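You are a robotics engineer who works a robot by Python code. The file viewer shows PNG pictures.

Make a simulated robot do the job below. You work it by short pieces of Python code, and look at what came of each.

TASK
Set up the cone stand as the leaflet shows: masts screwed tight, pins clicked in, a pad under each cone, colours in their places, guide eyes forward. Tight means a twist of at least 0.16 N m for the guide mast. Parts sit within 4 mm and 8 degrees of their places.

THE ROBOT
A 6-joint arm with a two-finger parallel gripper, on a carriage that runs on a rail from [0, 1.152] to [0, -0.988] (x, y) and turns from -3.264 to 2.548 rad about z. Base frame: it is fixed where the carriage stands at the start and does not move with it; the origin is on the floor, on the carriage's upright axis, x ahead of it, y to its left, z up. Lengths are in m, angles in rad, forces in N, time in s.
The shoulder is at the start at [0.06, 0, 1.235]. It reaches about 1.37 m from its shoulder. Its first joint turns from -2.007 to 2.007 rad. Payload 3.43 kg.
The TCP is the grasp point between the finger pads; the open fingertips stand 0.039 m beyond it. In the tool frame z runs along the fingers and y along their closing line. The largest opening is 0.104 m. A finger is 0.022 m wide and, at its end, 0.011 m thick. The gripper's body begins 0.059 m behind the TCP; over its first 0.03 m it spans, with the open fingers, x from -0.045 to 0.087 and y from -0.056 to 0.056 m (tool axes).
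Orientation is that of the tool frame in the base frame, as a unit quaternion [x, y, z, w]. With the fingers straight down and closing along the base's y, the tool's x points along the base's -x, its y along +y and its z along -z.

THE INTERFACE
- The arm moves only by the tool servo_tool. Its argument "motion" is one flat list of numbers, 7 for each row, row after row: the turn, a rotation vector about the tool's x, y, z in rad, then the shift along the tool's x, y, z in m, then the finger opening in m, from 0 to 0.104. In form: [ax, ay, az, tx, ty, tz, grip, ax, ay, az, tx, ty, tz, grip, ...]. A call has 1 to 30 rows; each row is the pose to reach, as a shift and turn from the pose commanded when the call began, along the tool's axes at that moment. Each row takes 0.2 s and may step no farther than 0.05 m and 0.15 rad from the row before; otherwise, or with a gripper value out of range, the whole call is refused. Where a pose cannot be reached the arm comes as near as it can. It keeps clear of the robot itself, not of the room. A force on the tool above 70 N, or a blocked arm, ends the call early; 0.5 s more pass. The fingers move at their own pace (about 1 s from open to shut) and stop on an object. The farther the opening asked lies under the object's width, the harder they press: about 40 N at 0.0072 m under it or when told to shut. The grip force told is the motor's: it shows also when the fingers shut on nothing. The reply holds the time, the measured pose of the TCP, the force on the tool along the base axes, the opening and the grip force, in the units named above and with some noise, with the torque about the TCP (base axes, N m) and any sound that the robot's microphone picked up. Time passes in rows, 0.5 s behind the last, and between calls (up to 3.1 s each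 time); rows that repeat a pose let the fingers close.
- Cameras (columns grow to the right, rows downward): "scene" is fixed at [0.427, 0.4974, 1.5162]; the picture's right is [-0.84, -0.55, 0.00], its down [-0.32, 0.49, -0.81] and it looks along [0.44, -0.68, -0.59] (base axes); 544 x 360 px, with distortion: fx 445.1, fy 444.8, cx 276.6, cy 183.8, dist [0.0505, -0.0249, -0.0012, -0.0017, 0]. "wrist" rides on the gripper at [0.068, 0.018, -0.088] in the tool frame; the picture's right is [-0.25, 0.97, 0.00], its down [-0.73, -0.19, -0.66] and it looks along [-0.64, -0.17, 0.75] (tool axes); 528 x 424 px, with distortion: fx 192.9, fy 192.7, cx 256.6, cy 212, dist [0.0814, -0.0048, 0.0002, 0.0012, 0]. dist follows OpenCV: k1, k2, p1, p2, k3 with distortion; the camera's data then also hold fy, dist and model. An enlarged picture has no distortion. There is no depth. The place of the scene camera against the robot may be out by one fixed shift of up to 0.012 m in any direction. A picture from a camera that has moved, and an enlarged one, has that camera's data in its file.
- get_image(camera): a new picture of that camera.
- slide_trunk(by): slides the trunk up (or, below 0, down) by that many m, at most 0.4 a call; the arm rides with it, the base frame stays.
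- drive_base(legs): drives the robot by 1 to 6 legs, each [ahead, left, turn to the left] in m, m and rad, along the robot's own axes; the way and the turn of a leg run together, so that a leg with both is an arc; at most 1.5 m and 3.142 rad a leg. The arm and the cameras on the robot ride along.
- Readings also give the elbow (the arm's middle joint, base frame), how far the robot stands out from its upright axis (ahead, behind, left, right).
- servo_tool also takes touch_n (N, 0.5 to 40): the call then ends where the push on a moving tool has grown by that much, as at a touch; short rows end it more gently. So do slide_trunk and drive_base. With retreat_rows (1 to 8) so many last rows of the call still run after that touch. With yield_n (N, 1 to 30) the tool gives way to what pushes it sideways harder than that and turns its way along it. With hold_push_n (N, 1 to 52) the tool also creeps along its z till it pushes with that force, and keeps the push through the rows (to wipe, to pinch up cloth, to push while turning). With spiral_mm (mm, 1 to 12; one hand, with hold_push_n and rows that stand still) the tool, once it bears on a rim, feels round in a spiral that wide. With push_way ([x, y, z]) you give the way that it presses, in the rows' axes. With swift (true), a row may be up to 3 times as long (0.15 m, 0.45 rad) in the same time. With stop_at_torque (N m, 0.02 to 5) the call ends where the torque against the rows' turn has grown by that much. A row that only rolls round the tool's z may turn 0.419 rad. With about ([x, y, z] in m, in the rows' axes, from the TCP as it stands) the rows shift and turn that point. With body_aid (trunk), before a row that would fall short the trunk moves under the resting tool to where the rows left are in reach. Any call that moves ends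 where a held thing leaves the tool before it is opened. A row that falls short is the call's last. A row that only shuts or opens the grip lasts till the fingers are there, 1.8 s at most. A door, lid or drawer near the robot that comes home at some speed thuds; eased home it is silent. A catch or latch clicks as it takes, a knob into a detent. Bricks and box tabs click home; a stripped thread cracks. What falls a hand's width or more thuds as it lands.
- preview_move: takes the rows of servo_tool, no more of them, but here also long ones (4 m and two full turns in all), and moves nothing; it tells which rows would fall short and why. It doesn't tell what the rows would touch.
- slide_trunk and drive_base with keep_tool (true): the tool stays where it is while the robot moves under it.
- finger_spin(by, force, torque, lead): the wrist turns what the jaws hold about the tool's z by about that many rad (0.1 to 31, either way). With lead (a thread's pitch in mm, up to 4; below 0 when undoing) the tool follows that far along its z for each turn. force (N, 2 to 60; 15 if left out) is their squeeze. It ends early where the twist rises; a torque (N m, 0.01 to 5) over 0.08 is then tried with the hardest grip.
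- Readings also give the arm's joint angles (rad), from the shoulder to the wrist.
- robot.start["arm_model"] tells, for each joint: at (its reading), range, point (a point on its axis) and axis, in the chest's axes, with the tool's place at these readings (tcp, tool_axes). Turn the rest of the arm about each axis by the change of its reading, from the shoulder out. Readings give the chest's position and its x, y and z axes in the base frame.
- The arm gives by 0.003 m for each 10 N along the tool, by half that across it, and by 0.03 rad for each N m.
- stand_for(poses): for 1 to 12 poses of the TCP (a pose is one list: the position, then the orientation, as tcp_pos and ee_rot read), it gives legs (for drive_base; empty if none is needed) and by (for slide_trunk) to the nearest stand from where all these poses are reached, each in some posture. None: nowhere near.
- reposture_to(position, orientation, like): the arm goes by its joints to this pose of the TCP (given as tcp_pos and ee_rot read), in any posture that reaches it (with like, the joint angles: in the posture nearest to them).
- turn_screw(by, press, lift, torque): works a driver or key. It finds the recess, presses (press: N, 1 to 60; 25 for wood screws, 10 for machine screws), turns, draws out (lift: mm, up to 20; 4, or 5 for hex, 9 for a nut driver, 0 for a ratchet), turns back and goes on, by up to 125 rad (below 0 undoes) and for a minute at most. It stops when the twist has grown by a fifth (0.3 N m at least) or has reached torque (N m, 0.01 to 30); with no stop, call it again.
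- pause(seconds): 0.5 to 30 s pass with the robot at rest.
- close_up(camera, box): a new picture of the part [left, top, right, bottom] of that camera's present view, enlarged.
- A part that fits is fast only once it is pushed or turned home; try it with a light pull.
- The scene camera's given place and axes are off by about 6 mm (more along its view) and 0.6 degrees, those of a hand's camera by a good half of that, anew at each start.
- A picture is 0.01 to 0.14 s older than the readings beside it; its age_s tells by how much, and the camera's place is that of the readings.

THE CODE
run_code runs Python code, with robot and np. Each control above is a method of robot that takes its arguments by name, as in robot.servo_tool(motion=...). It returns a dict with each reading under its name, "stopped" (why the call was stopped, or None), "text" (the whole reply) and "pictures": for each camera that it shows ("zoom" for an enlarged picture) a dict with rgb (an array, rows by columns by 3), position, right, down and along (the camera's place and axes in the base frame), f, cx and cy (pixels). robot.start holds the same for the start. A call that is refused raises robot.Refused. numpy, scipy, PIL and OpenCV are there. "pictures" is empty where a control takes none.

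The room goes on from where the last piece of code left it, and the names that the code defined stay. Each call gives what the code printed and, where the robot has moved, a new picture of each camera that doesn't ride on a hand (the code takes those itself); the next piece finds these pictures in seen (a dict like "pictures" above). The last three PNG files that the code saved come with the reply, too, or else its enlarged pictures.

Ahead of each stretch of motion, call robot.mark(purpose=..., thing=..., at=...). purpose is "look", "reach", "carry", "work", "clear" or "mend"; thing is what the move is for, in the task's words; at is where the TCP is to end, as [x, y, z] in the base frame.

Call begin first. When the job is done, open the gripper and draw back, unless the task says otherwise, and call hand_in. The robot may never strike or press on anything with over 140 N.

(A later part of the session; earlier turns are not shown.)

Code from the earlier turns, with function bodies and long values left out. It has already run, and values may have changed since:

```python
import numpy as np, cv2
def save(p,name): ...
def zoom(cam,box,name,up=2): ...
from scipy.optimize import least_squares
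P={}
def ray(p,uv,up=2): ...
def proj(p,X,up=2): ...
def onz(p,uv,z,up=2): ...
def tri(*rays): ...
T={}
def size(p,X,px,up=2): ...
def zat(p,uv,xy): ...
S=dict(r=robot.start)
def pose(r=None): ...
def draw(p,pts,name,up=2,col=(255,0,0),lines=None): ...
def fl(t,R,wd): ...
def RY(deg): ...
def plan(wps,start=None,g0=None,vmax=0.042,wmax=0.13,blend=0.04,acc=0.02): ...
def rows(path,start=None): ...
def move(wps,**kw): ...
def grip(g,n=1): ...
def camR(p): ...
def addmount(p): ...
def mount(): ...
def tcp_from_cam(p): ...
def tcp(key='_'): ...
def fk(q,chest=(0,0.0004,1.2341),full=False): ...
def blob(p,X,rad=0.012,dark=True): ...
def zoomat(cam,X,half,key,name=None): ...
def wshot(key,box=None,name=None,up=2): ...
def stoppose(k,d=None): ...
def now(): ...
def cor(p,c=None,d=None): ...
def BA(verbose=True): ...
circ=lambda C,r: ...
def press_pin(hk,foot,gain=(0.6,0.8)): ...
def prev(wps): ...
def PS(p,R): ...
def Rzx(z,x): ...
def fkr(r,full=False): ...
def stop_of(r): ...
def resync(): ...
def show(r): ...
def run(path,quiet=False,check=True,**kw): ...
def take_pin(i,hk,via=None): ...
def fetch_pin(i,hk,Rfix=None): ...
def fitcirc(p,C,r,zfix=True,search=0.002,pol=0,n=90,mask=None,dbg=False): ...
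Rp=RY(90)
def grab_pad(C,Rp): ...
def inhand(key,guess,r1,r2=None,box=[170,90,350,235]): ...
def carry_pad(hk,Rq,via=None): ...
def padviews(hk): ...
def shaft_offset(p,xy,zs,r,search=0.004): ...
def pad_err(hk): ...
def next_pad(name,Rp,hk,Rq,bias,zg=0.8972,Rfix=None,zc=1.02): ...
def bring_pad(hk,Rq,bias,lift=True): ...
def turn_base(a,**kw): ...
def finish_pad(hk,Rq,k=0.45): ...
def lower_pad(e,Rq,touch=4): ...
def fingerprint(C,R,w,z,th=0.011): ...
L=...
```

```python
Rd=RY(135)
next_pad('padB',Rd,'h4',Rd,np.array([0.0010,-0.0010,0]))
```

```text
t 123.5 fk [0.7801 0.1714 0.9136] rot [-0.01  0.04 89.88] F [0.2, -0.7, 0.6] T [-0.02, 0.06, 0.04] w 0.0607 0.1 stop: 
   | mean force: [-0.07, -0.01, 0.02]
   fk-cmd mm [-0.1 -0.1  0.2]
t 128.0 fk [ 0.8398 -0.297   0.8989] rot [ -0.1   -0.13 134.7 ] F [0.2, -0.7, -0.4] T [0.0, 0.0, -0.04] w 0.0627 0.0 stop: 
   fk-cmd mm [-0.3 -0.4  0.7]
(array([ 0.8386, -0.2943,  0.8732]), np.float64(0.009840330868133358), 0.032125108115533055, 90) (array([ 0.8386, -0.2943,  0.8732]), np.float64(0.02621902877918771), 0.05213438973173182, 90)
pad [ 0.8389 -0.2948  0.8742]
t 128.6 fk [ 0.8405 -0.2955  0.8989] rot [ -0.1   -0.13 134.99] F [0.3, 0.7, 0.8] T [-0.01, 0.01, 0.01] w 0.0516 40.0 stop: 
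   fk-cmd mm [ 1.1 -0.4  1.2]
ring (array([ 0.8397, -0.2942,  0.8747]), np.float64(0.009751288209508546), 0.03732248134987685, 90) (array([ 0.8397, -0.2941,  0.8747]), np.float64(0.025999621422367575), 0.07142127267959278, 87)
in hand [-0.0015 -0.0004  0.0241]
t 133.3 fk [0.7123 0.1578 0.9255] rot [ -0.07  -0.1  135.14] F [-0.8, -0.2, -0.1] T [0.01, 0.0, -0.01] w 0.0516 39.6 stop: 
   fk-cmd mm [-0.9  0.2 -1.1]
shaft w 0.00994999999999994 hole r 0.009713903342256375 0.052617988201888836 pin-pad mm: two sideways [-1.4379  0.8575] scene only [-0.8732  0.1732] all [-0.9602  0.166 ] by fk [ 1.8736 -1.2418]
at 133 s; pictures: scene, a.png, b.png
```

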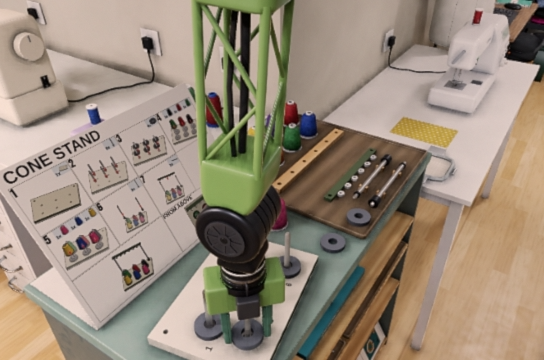

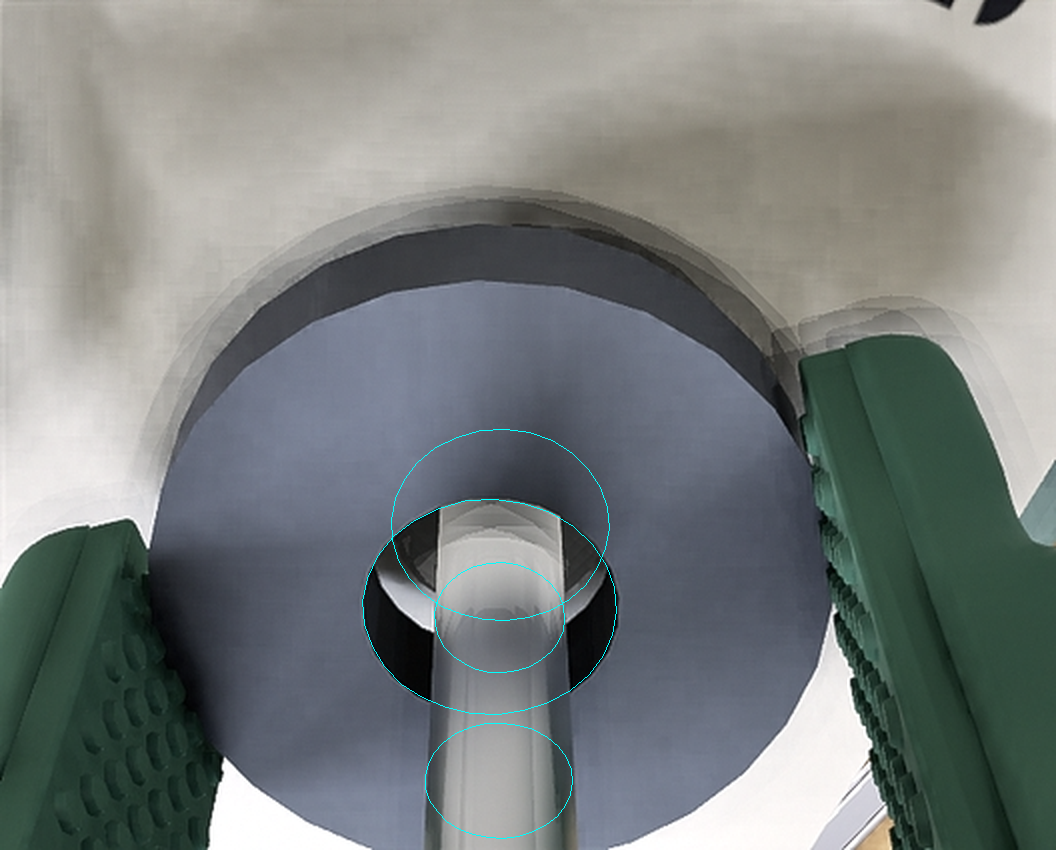

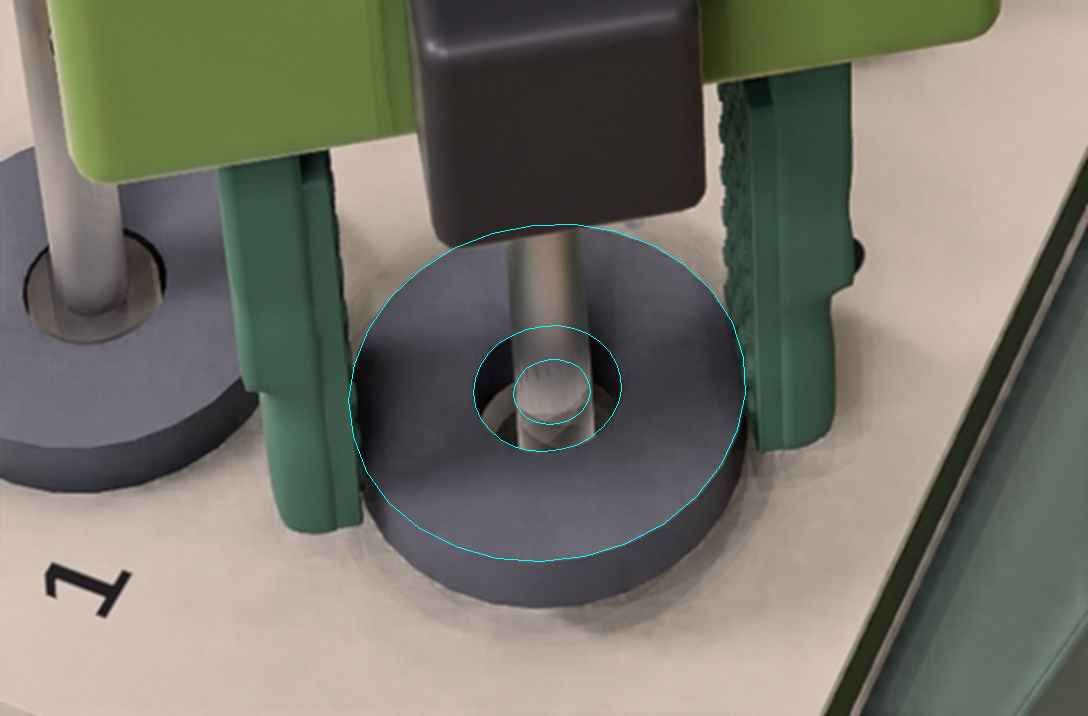

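```python
def bias(R): return R.apply([0.0016,0,0])+[0.0016,0,0]
def seated(): return abs(now()[0][2]-S['seat'][2])<0.0025
lower_pad(np.array([-0.0011,0.0003]),Rd)
if seated():
    q=zoomat('scene',T['h4']+[0,0,.02],45,'_s','c.png')
    T['padA0']=T['padA']-bias(Rd); next_pad('padA0',Rd,'h5',Rd,bias(Rd))
else: S['e']=pad_err('h4')
```

```text
t 135.3 fk [0.7111 0.158  0.9139] rot [ -0.06  -0.1  135.08] F [-0.8, 0.0, 0.3] T [0.02, 0.02, 0.01] w 0.0516 39.7 stop: stopped in row 8: the force on the tool changed by as much as was aske
   fk-cmd mm [-0.1 -0.   0.1]
above seat mm 0.34212286513413126
t 136.0 fk [0.7106 0.1574 0.9126] rot [  0.06  -0.02 134.92] F [-0.9, -0.3, -0.5] T [-0.01, -0.02, 0.0] w 0.0611 0.1 stop: 
   | mean force: [0.04, 0.19, 0.54]
   fk-cmd mm [-0.7 -0.6 -1.2]
t 140.1 fk [ 0.6974 -0.2338  0.9043] rot [  0.62   0.49 135.08] F [0.8, 0.8, 16.7] T [-0.39, 0.58, -0.11] w 0.0636 0.0 stop: 
   fk-cmd mm [ 1.2 -0.6  6.1]
(array([ 0.6975, -0.2334,  0.8732]), np.float64(0.009692635039646416), 0.03614029666935536, 90) (array([ 0.6975, -0.2334,  0.8732]), np.float64(0.025828147639692257), 0.05102273835990573, 90)
pad [ 0.6972 -0.233   0.8724]
t 140.8 fk [ 0.6957 -0.2367  0.9036] rot [  0.88   0.5  134.92] F [-2.1, -10.2, 31.6] T [-0.88, 0.98, 0.3] w 0.0518 40.0 stop: 
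   fk-cmd mm [-0.3 -4.  10.9]
ring (array([ 0.6953, -0.2359,  0.8745]), np.float64(0.009748044019821928), 0.03696331567379883, 90) (array([ 0.6952, -0.236 ,  0.8745]), np.float64(0.02599604013769864), 0.08405875388920077, 84)
in hand [-0.0006 -0.0004  0.0291]
Traceback (most recent call last):
  File "code44", line 7, in <module>
    T['padA0']=T['padA']-bias(Rd); next_pad('padA0',Rd,'h5',Rd,bias(Rd))
                                   ~~~~~~~~^^^^^^^^^^^^^^^^^^^^^^^^^^^^^
  File "code37", line 40, in next_pad
    S['off']=inhand('g',[0,0,0.024],0.0097,0.026); print('in hand',S['off']); assert np.linalg.norm(S['off']-[0,0,.024])<.004
                                                                                     ^^^^^^^^^^^^^^^^^^^^^^^^^^^^^^^^^^^^^^^^
AssertionError
at 141 s; pictures: scene, c.png
```

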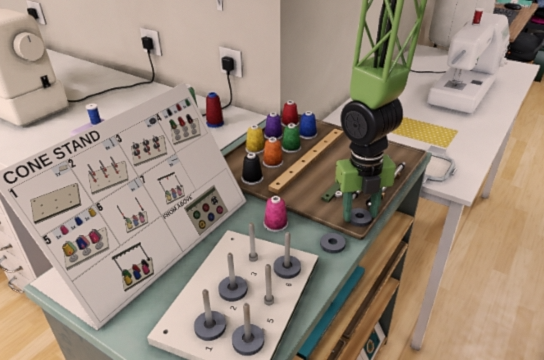

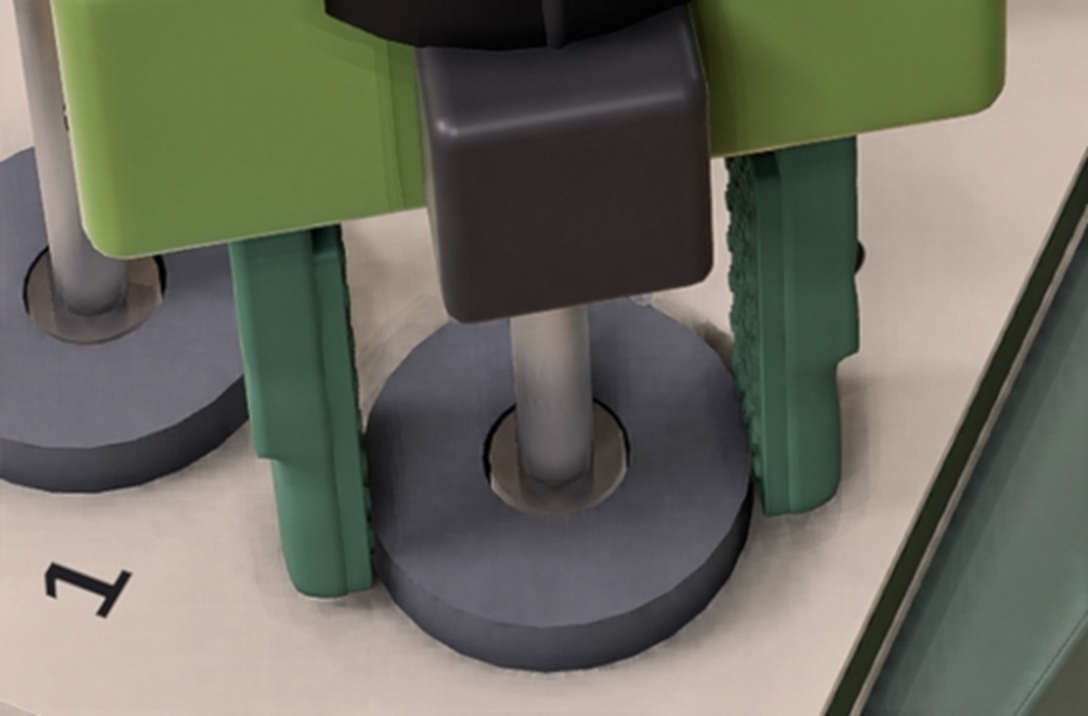

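```python
draw(cor('pE'),[],'a.png'); draw(cor('g'),[],'b.png')
q=zoomat('scene',T['padA'],45,'_s','c.png')
```

```text
at 141 s; pictures: a.png, b.png, c.png
```

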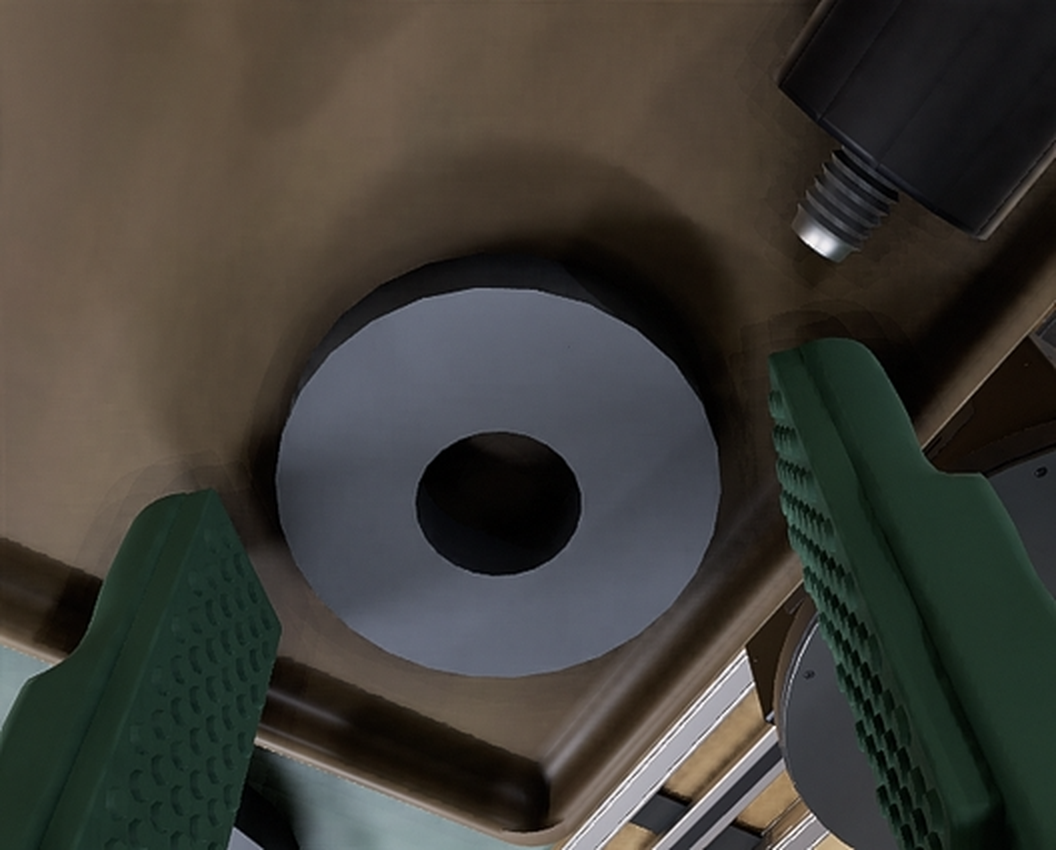

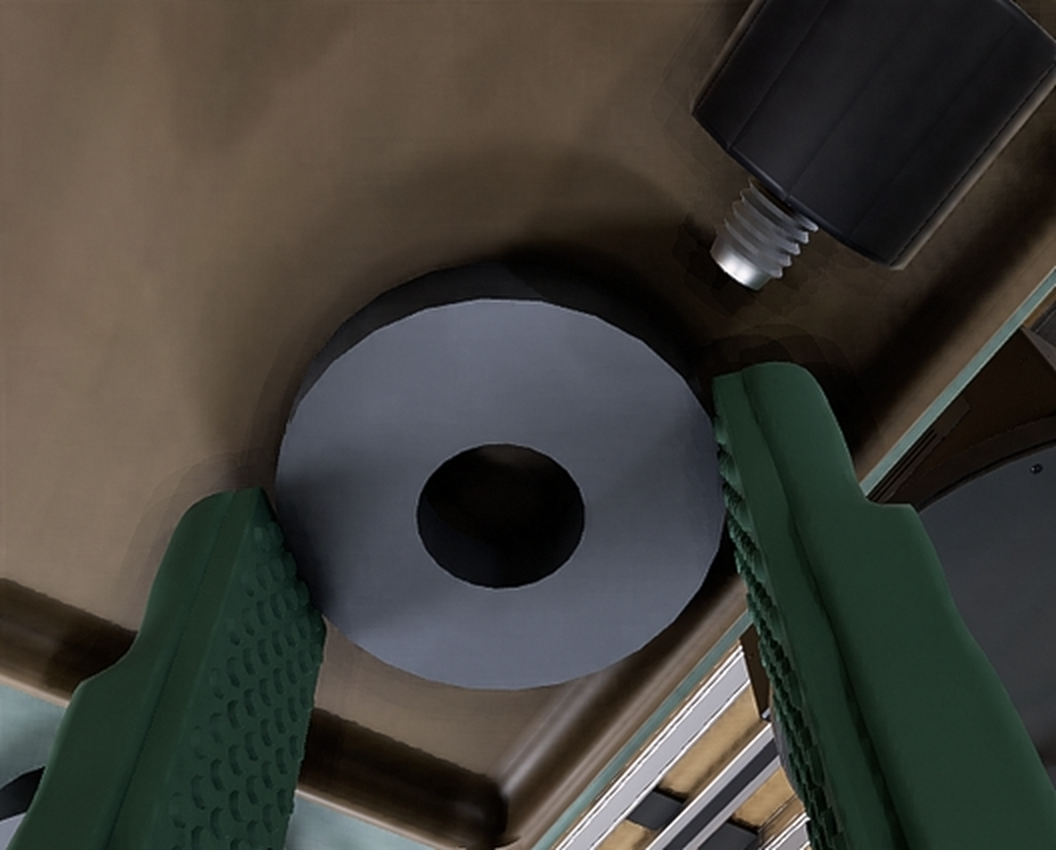

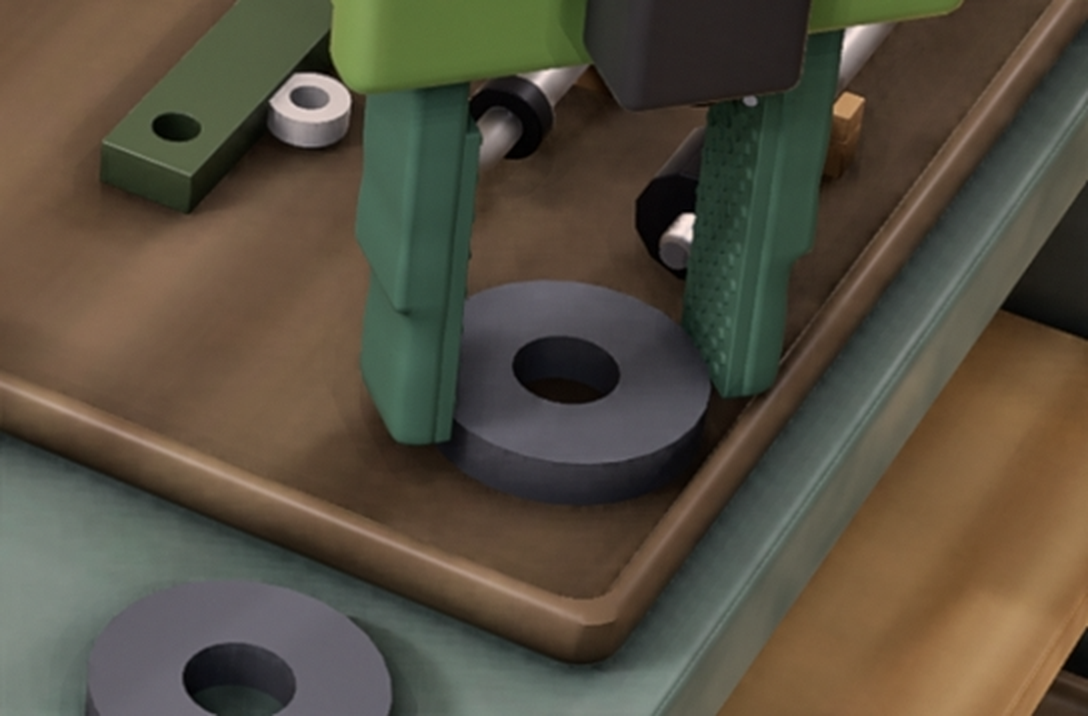

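```python
q=cor('_s')
for uv in [(590,612),(300,497),(20,388),(700,470),(850,275),(1050,15)]: print(uv,onz(q,uv,0.8725))
print('bar hole now',onz(q,(177,127),.8733),T['barhole'],'stud',onz(q,(673,250),.880), 'before',onz(cor('s_mast'),(478,519),.880))
print('pad',fitcirc(q,T['padA'],.0097,pol=1,search=.004))
p=cor('pE')
for uv in [(545,815),(300,722),(20,618),(700,665),(960,385)]: print(uv,onz(p,uv,0.8725)+bias(Rd))
print('stud end',onz(p,(815,245),.880)+bias(Rd))
```

```text
(590, 612) [ 0.6661 -0.1789  0.8725]
(300, 497) [ 0.7218 -0.1787  0.8725]
(20, 388) [ 0.7782 -0.1781  0.8725]
(700, 470) [ 0.6652 -0.2239  0.8725]
(850, 275) [ 0.6641 -0.2906  0.8725]
(1050, 15) [ 0.6623 -0.3899  0.8725]
bar hole now [ 0.7906 -0.2622  0.8733] [ 0.7867 -0.2663  0.8733] stud [ 0.6917 -0.2705  0.88  ] before [ 0.6868 -0.2755  0.88  ]
pad (array([ 0.6968, -0.2358,  0.8732]), np.float64(0.009673613404002404), 0.051322098157884945, 90)
(545, 815) [ 0.6677 -0.1921  0.8725]
(300, 722) [ 0.7065 -0.1911  0.8725]
(20, 618) [ 0.7443 -0.1897  0.8725]
(700, 665) [ 0.6649 -0.2267  0.8725]
(960, 385) [ 0.6638 -0.2728  0.8725]
stud end [ 0.6906 -0.2777  0.88  ]
at 141 s; pictures: none, as the robot has not moved
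```

```python
c=np.array([0.6957,-0.2355,0.9048]); c2=c+[0.0145,0.0085,0]
robot.mark(purpose='mend',thing='pad',at=[float(c2[0]),float(c2[1]),0.8975])
r=run([(c,Rd,0.04),(c+[0.001,0.001,0.0005],Rd,0.04),((c+c2)/2+[0,0,.0005],Rd,0.04),(c2,Rd,0.04),(c2-[0,0,.001],Rd,0.058)])
p=wshot('pE',[170,90,350,235],'a.png'); q=zoomat('scene',T['padA'],45,'_s','c.png')
a=fitcirc(cor(p),now()[0]*[1,1,0]+[0,0,.8732],0.0097,pol=1,search=0.004); print(a)
```

```text
t 142.2 fk [ 0.7127 -0.2276  0.9056] rot [  0.13  -0.31 135.09] F [0.5, -0.6, -0.2] T [0.01, 0.02, 0.0] w 0.0585 0.2 stop: 
   fk-cmd mm [ 2.5 -0.6  1.8]
(array([ 0.7115, -0.2271,  0.8732]), np.float64(0.009795740566672336), 0.04049822616329114, 90)
at 142 s; pictures: scene, a.png, c.png
```

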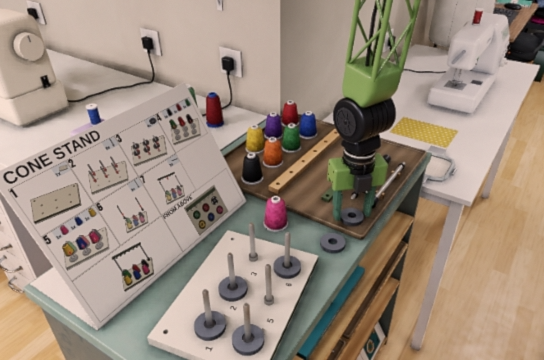

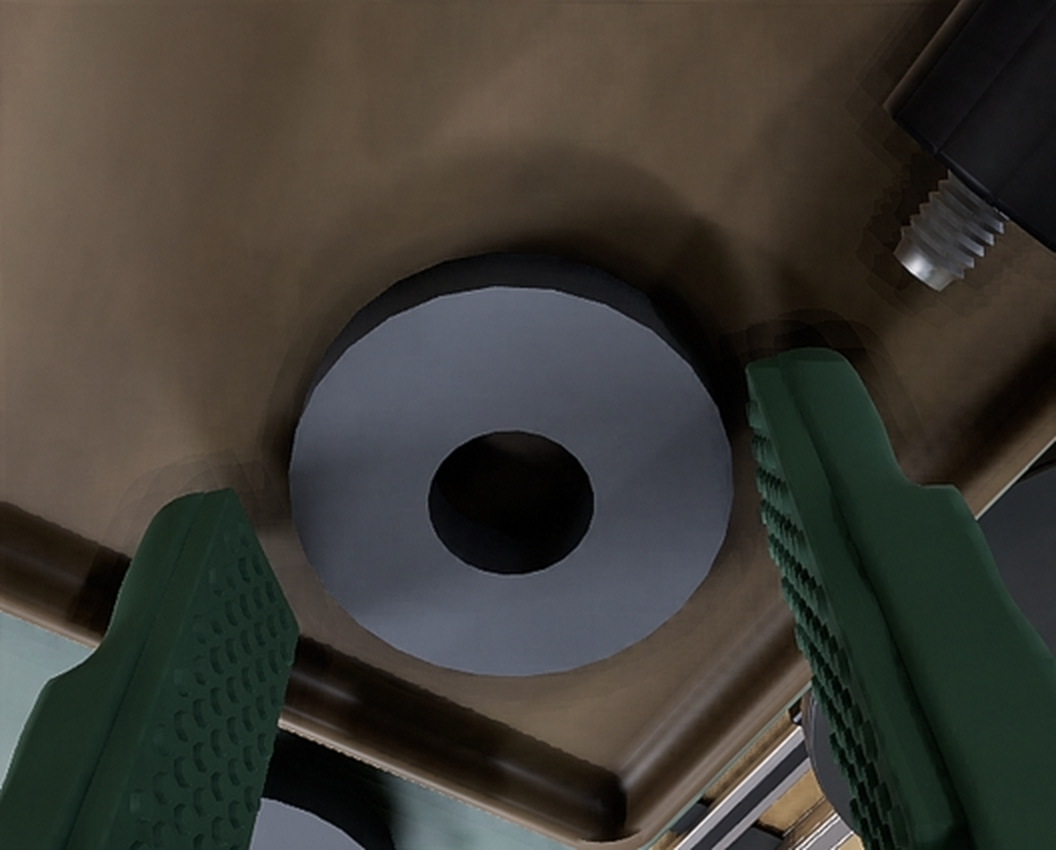

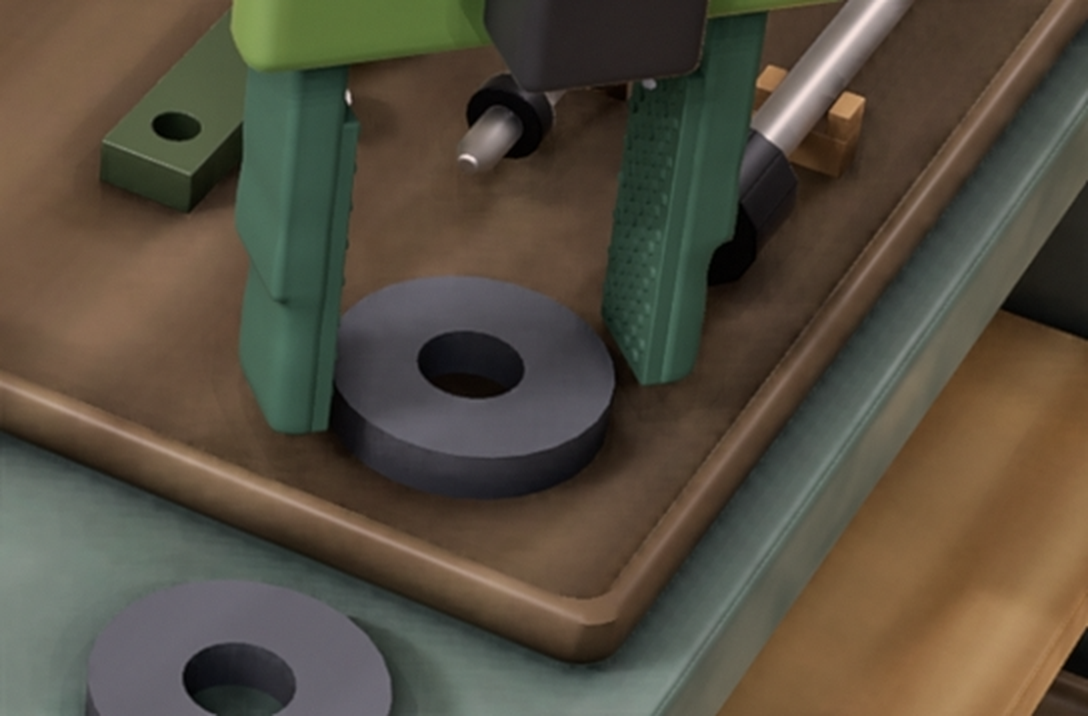

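```python
robot.mark(purpose='reach',thing='pad',at=[0.712,-0.227,0.8975])
c=S['cmd'][0]+[-0.0005,0.0,-0.0072]
r=run([(c+[0,0,.003],Rd,0.0595),(c,Rd,0.0595)],touch_n=6)
assert not r['stopped'] and abs(r['contact_force'][2])<3
r=grip(0.04); assert 0.047<r['width']<0.055
S['off']=inhand('g',[0,0,0.024],0.0097,0.026); print('in hand',S['off']); assert np.linalg.norm(S['off']-[0,0,.024])<.004
S['cmd']=(now()[0],Rd)
bring_pad('h5',Rd,bias(Rd))
```

```text
t 143.3 fk [ 0.7117 -0.2287  0.8984] rot [  0.12  -0.3  134.98] F [1.2, 0.2, 0.7] T [0.01, 0.03, -0.02] w 0.0592 0.2 stop: 
   fk-cmd mm [ 2.  -1.7  1.8]
t 144.1 fk [ 0.7118 -0.2287  0.8983] rot [  0.12  -0.29 134.98] F [0.0, 0.4, -0.6] T [0.0, 0.02, 0.0] w 0.0516 39.6 stop: 
   | mean force: [0.21, -0.17, 0.05]
   fk-cmd mm [ 2.1 -1.7  1.7]
ring (array([ 0.7119, -0.2282,  0.8741]), np.float64(0.009754464513293322), 0.03425676037405092, 90) (array([ 0.712 , -0.2282,  0.8741]), np.float64(0.026000545093202966), 0.062494535085382, 85)
in hand [-0.0002 -0.0004  0.0242]
t 147.9 fk [0.7278 0.0751 0.9264] rot [  0.1   -0.09 134.98] F [-0.3, 0.5, 0.7] T [0.0, 0.0, -0.03] w 0.0516 39.8 stop: 
   fk-cmd mm [ 1.3 -0.1 -0.3]
shaft w 0.010249999999999938 hole r 0.009718911563575522 0.10031596537741963 pin-pad mm: two sideways [ 1.4137 -3.2817] scene only [ 0.2558 -1.628 ] all [ 0.3582 -1.6037] by fk [ 1.4286 -1.0708]
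at 148 s; pictures: scene, a.png, b.png
```

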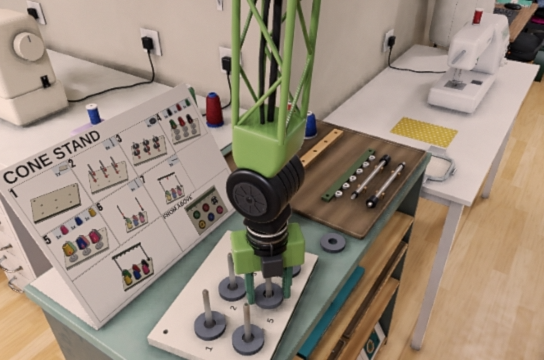

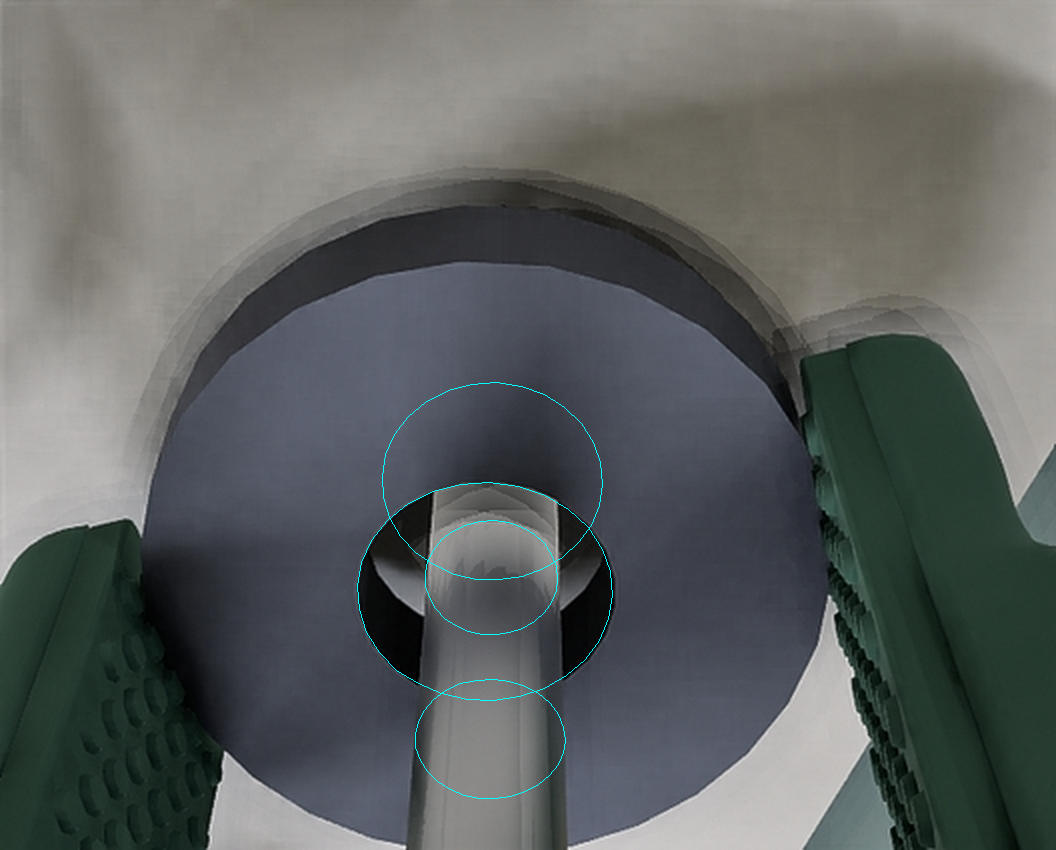

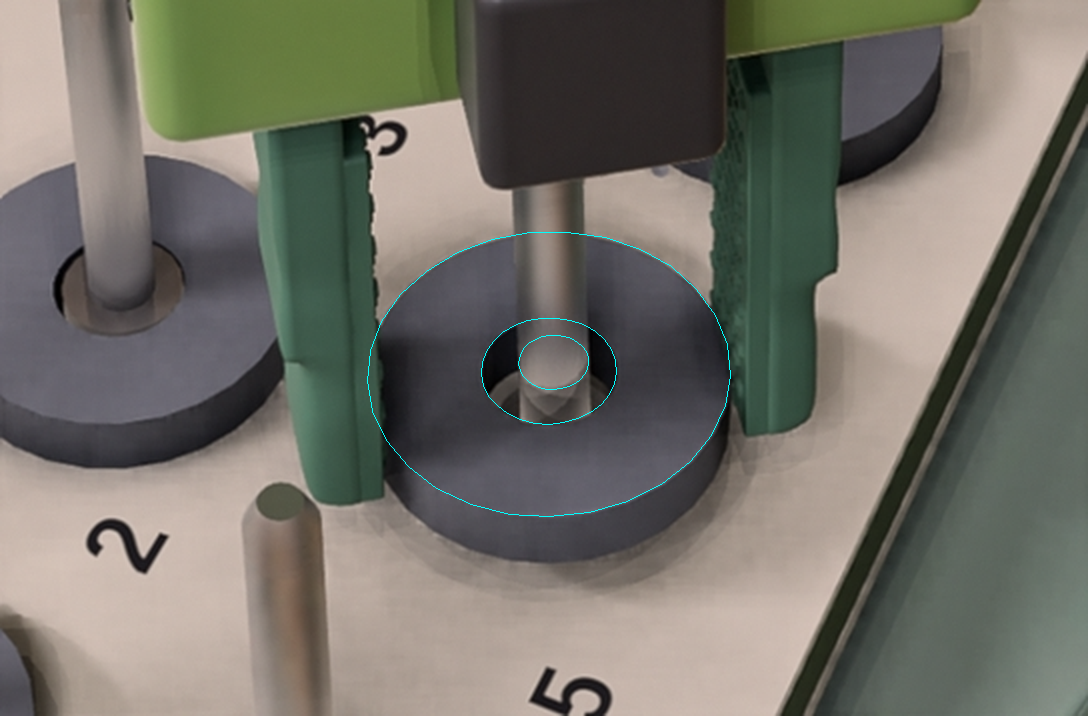

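```python
def next_pad(name,Rp,hk,Rq,zg=0.8972,Rfix=None,zc=1.02):
    c,Rc=S['cmd']
    robot.mark(purpose='clear',thing='pad',at=[float(c[0]),float(c[1]),1.02])
    run([(c,Rc,0.060)]); S['cmd']=(now()[0],Rfix or Rc); c=S['cmd'][0]
    x,y,z=T[name]-bias(Rp)
    robot.mark(purpose='reach',thing='pad',at=[float(x),float(y),zg])
    r=move([([c[0],c[1],1.035],Rc,0.060),([x,y,zc],Rp,0.064),([x,y,zg+0.001],Rp,0.064)],blend=0.022,acc=0.012)
    assert np.linalg.norm(r['contact_force'])<3
    p=wshot('pE',[170,90,350,235]); a=fitcirc(cor(p),[x,y,z],0.0097,pol=1,search=0.004); b=fitcirc(cor(p),a[0],0.026,pol=0,search=0.0015); print(a,b)
    C=cor(p)['position']+(b[0]-cor(p)['position'])*0.026/b[1]; print('pad',C)
    assert np.linalg.norm(C-[x,y,z])<0.005
    d=C+[0,0,0.024]-now()[0]; c=S['cmd'][0]+d*0.7
    r=run([(c,Rp,0.059),(c,Rp,0.04)]); assert 0.047<r['width']<0.055
    S['off']=inhand('g',[0,0,0.024],0.0097,0.026); print('in hand',S['off']); assert np.linalg.norm(S['off']-[0,0,.024])<.004
    if hk: bring_pad(hk,Rq,bias(Rq))
lower_pad(np.array([0.0005,-0.0016]),Rd)
if seated():
    q=zoomat('scene',T['h5']+[0,0,.02],45,'_s','c.png')
    next_pad('padT',RY(105),'h3',Rd,zg=0.8917)
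else: S['e']=pad_err('h5')
```

```text
t 150.0 fk [0.7266 0.0736 0.915 ] rot [  0.09  -0.09 134.97] F [-0.4, -0.4, -0.2] T [0.02, -0.01, 0.0] w 0.0516 39.6 stop: stopped in row 8: the force on the tool changed by as much as was aske
   fk-cmd mm [-0.1 -0.1 -0.1]
above seat mm 1.3451815194338579
t 150.6 fk [0.726  0.0735 0.9137] rot [  0.22  -0.02 135.09] F [0.5, 0.3, -0.3] T [-0.01, 0.01, 0.0] w 0.0595 0.0 stop: 
   | mean force: [-0.1, -0.04, 0.15]
   fk-cmd mm [-0.7 -0.1 -1.3]
t 153.8 fk [ 0.7101 -0.1345  0.8926] rot [  0.11  -0.03 104.89] F [0.2, -0.5, -0.4] T [0.03, 0.03, 0.01] w 0.0635 0.0 stop: 
   fk-cmd mm [ 0.3 -0.2 -0.1]
(array([ 0.7107, -0.1356,  0.8675]), np.float64(0.00978596736147807), 0.04025726458581347, 90) (array([ 0.7107, -0.1356,  0.8675]), np.float64(0.026095026224812724), 0.05561761203639812, 88)
pad [ 0.7107 -0.1358  0.8679]
t 154.5 fk [ 0.711  -0.1334  0.8924] rot [  0.    -0.08 105.12] F [-0.7, 0.2, 0.7] T [0.03, 0.0, 0.03] w 0.0516 40.8 stop: 
   fk-cmd mm [0.8 1.9 0.2]
ring (array([ 0.7117, -0.1346,  0.8685]), np.float64(0.00974098623621655), 0.03372353534144765, 90) (array([ 0.7117, -0.1346,  0.8685]), np.float64(0.026000226393282446), 0.08068388017681838, 89)
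in hand [ 0.0014 -0.0004  0.024 ]
t 157.8 fk [0.8099 0.0076 0.9289] rot [ -0.05  -0.19 135.16] F [1.1, 0.1, -1.1] T [-0.02, -0.02, 0.0] w 0.0516 39.8 stop: 
   fk-cmd mm [-0.2  1.7  2.5]
shaft w 0.00994999999999994 hole r 0.010300664955341614 0.4815824660610521 pin-pad mm: two sideways [ 1.5365 -2.4141] scene only [-0.5079  0.2339] all [-0.226   0.2646] by fk [ 2.8899 -2.8604]
at 158 s; pictures: scene, c.png, a.png, b.png
```

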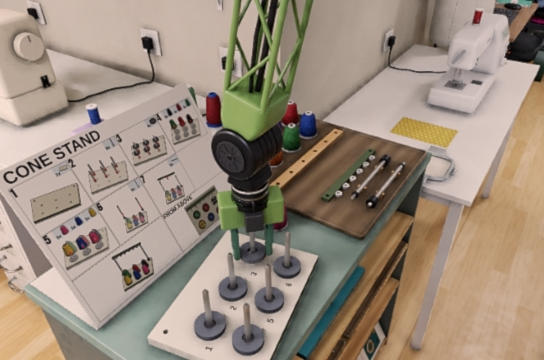

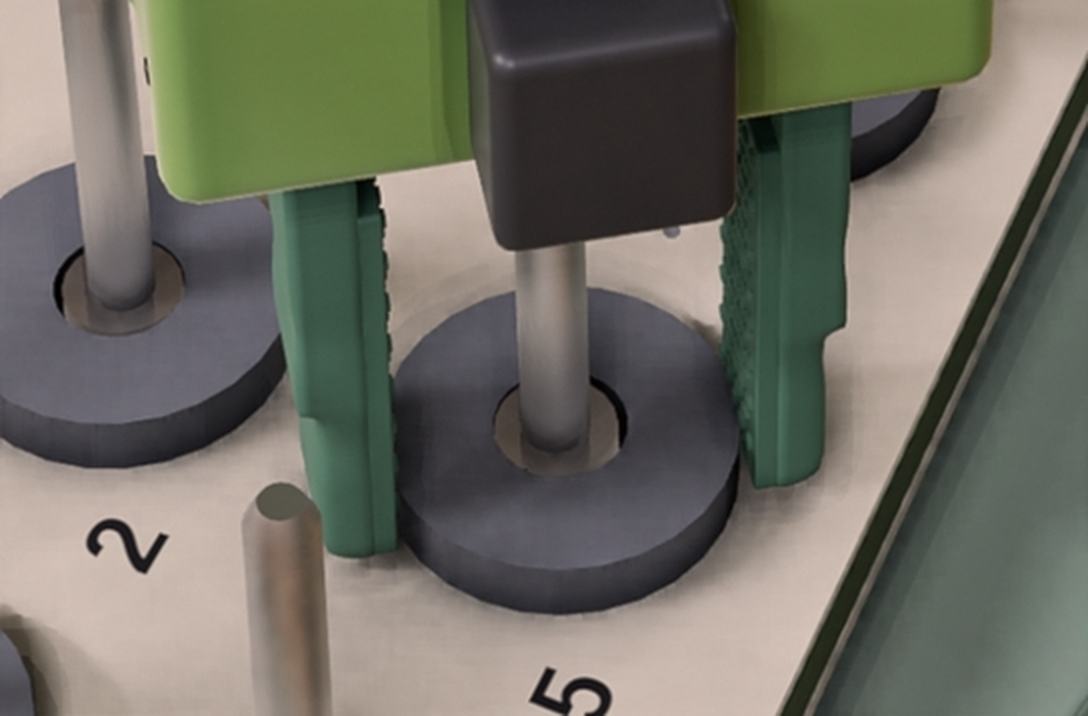

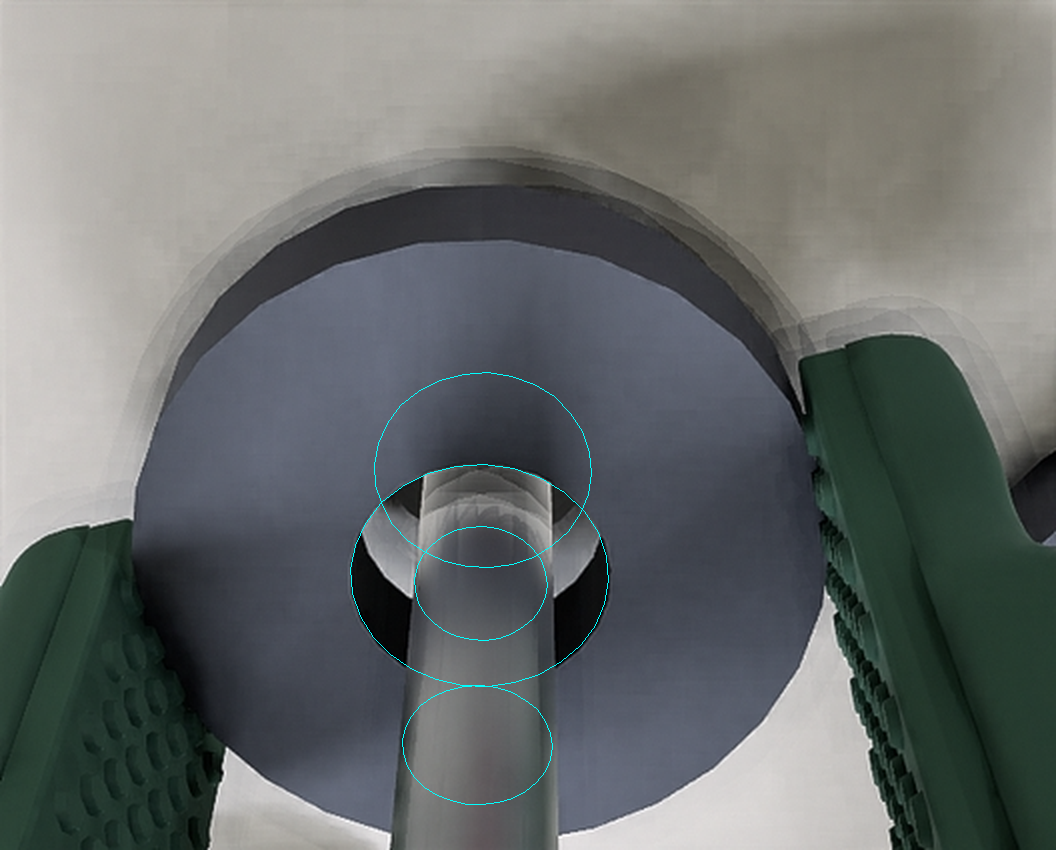

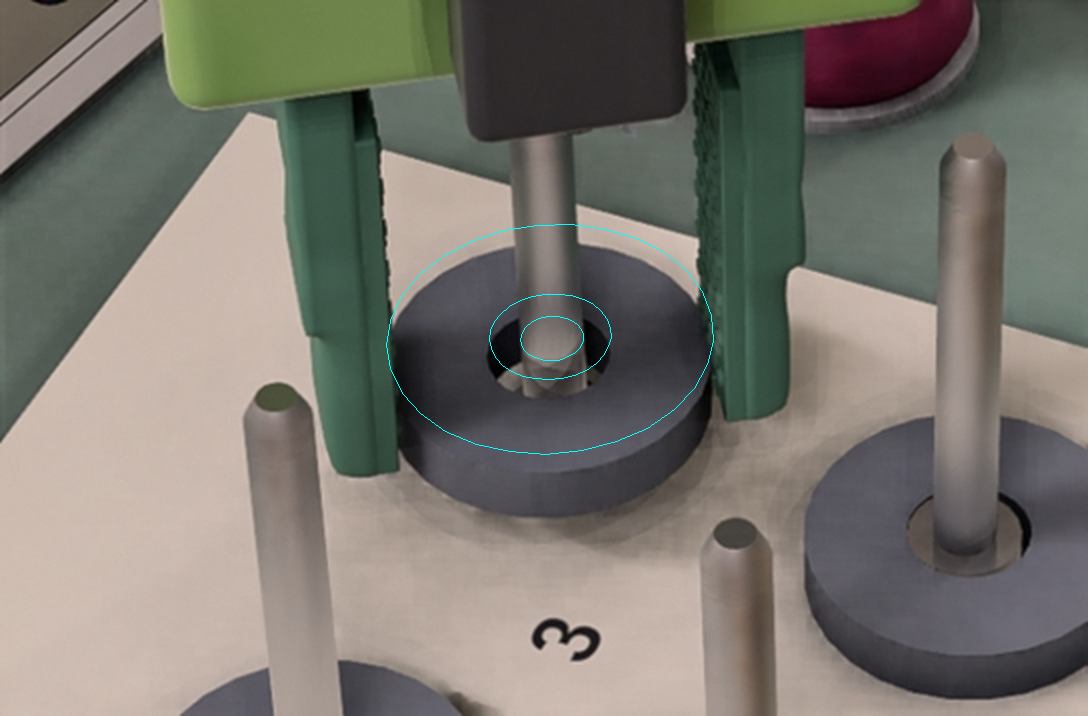

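```python
q=cor('hovs'); p=cor('hov'); t,R=now(); C=t+R.apply(S['off']); h=T['h3']
Cs=fitcirc(q,onz(q,(549,355),C[2]),0.0097,pol=1,search=0.0015); print(Cs,(h-Cs[0])[:2]*1e3)
for uv in [(386,484),(412,514),(556,526),(580,500)]:
    X=onz(p,uv,C[2]-0.0170); print(X-C)
pts=np.array([onz(p,uv,h[2]+.0085)[:2] for uv in [(391,487),(417,521),(554,527),(580,498)]])
f=least_squares(lambda x:np.linalg.norm(pts-x,axis=1)-.009,C[:2]); print('collar-pad by wrist',(f.x-C[:2])*1e3,f.fun)
draw(q,[],'b.png',lines=[circ(Cs[0],.0097),circ(Cs[0],.026)])
```

```text
(array([0.8126, 0.0072, 0.9049]), np.float64(0.0097282873071633), 0.10272228273475355, 69) [ 1.5436 -3.2531]
[ 0.0063  0.0052 -0.017 ]
[ 0.0031  0.0066 -0.017 ]
[-0.008   0.0014 -0.017 ]
[-0.0084 -0.0018 -0.017 ]
collar-pad by wrist [ 0.528  -1.9588] [-0.0001  0.0001  0.0001 -0.0002]
at 158 s; pictures: b.png
```

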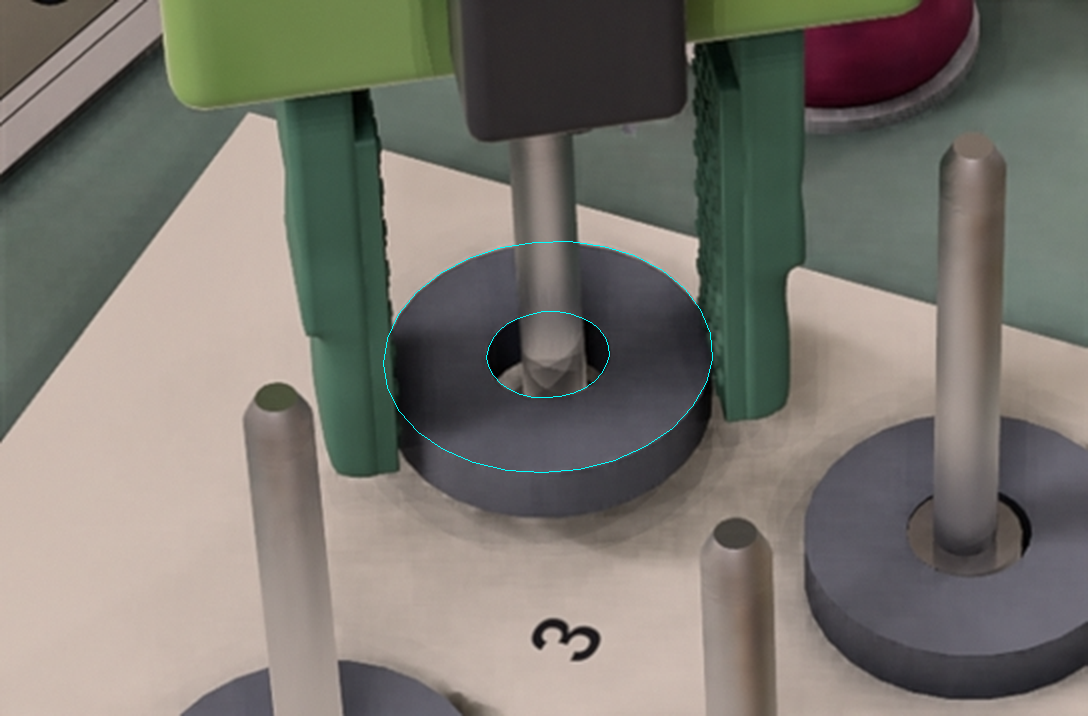

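```python
lower_pad(np.array([0.0009,-0.0022]),Rd); print(seated())
q=zoomat('scene',T['h3']+[0,0,.02],45,'_s','c.png')
P['s_cone2']=zoom('scene',[235,85,335,190],'a.png')
P['s_mast2']=zoom('scene',[325,135,425,225],'b.png')
```

```text
t 159.9 fk [0.8112 0.0046 0.9139] rot [ -0.04  -0.18 135.04] F [0.0, 0.0, 1.0] T [-0.06, 0.0, -0.02] w 0.0516 40.3 stop: stopped in row 8: the force on the tool changed by as much as was aske
   fk-cmd mm [-0.  -0.   0.3]
above seat mm 0.4872962504848255
True
at 160 s; pictures: scene, c.png, a.png, b.png
```

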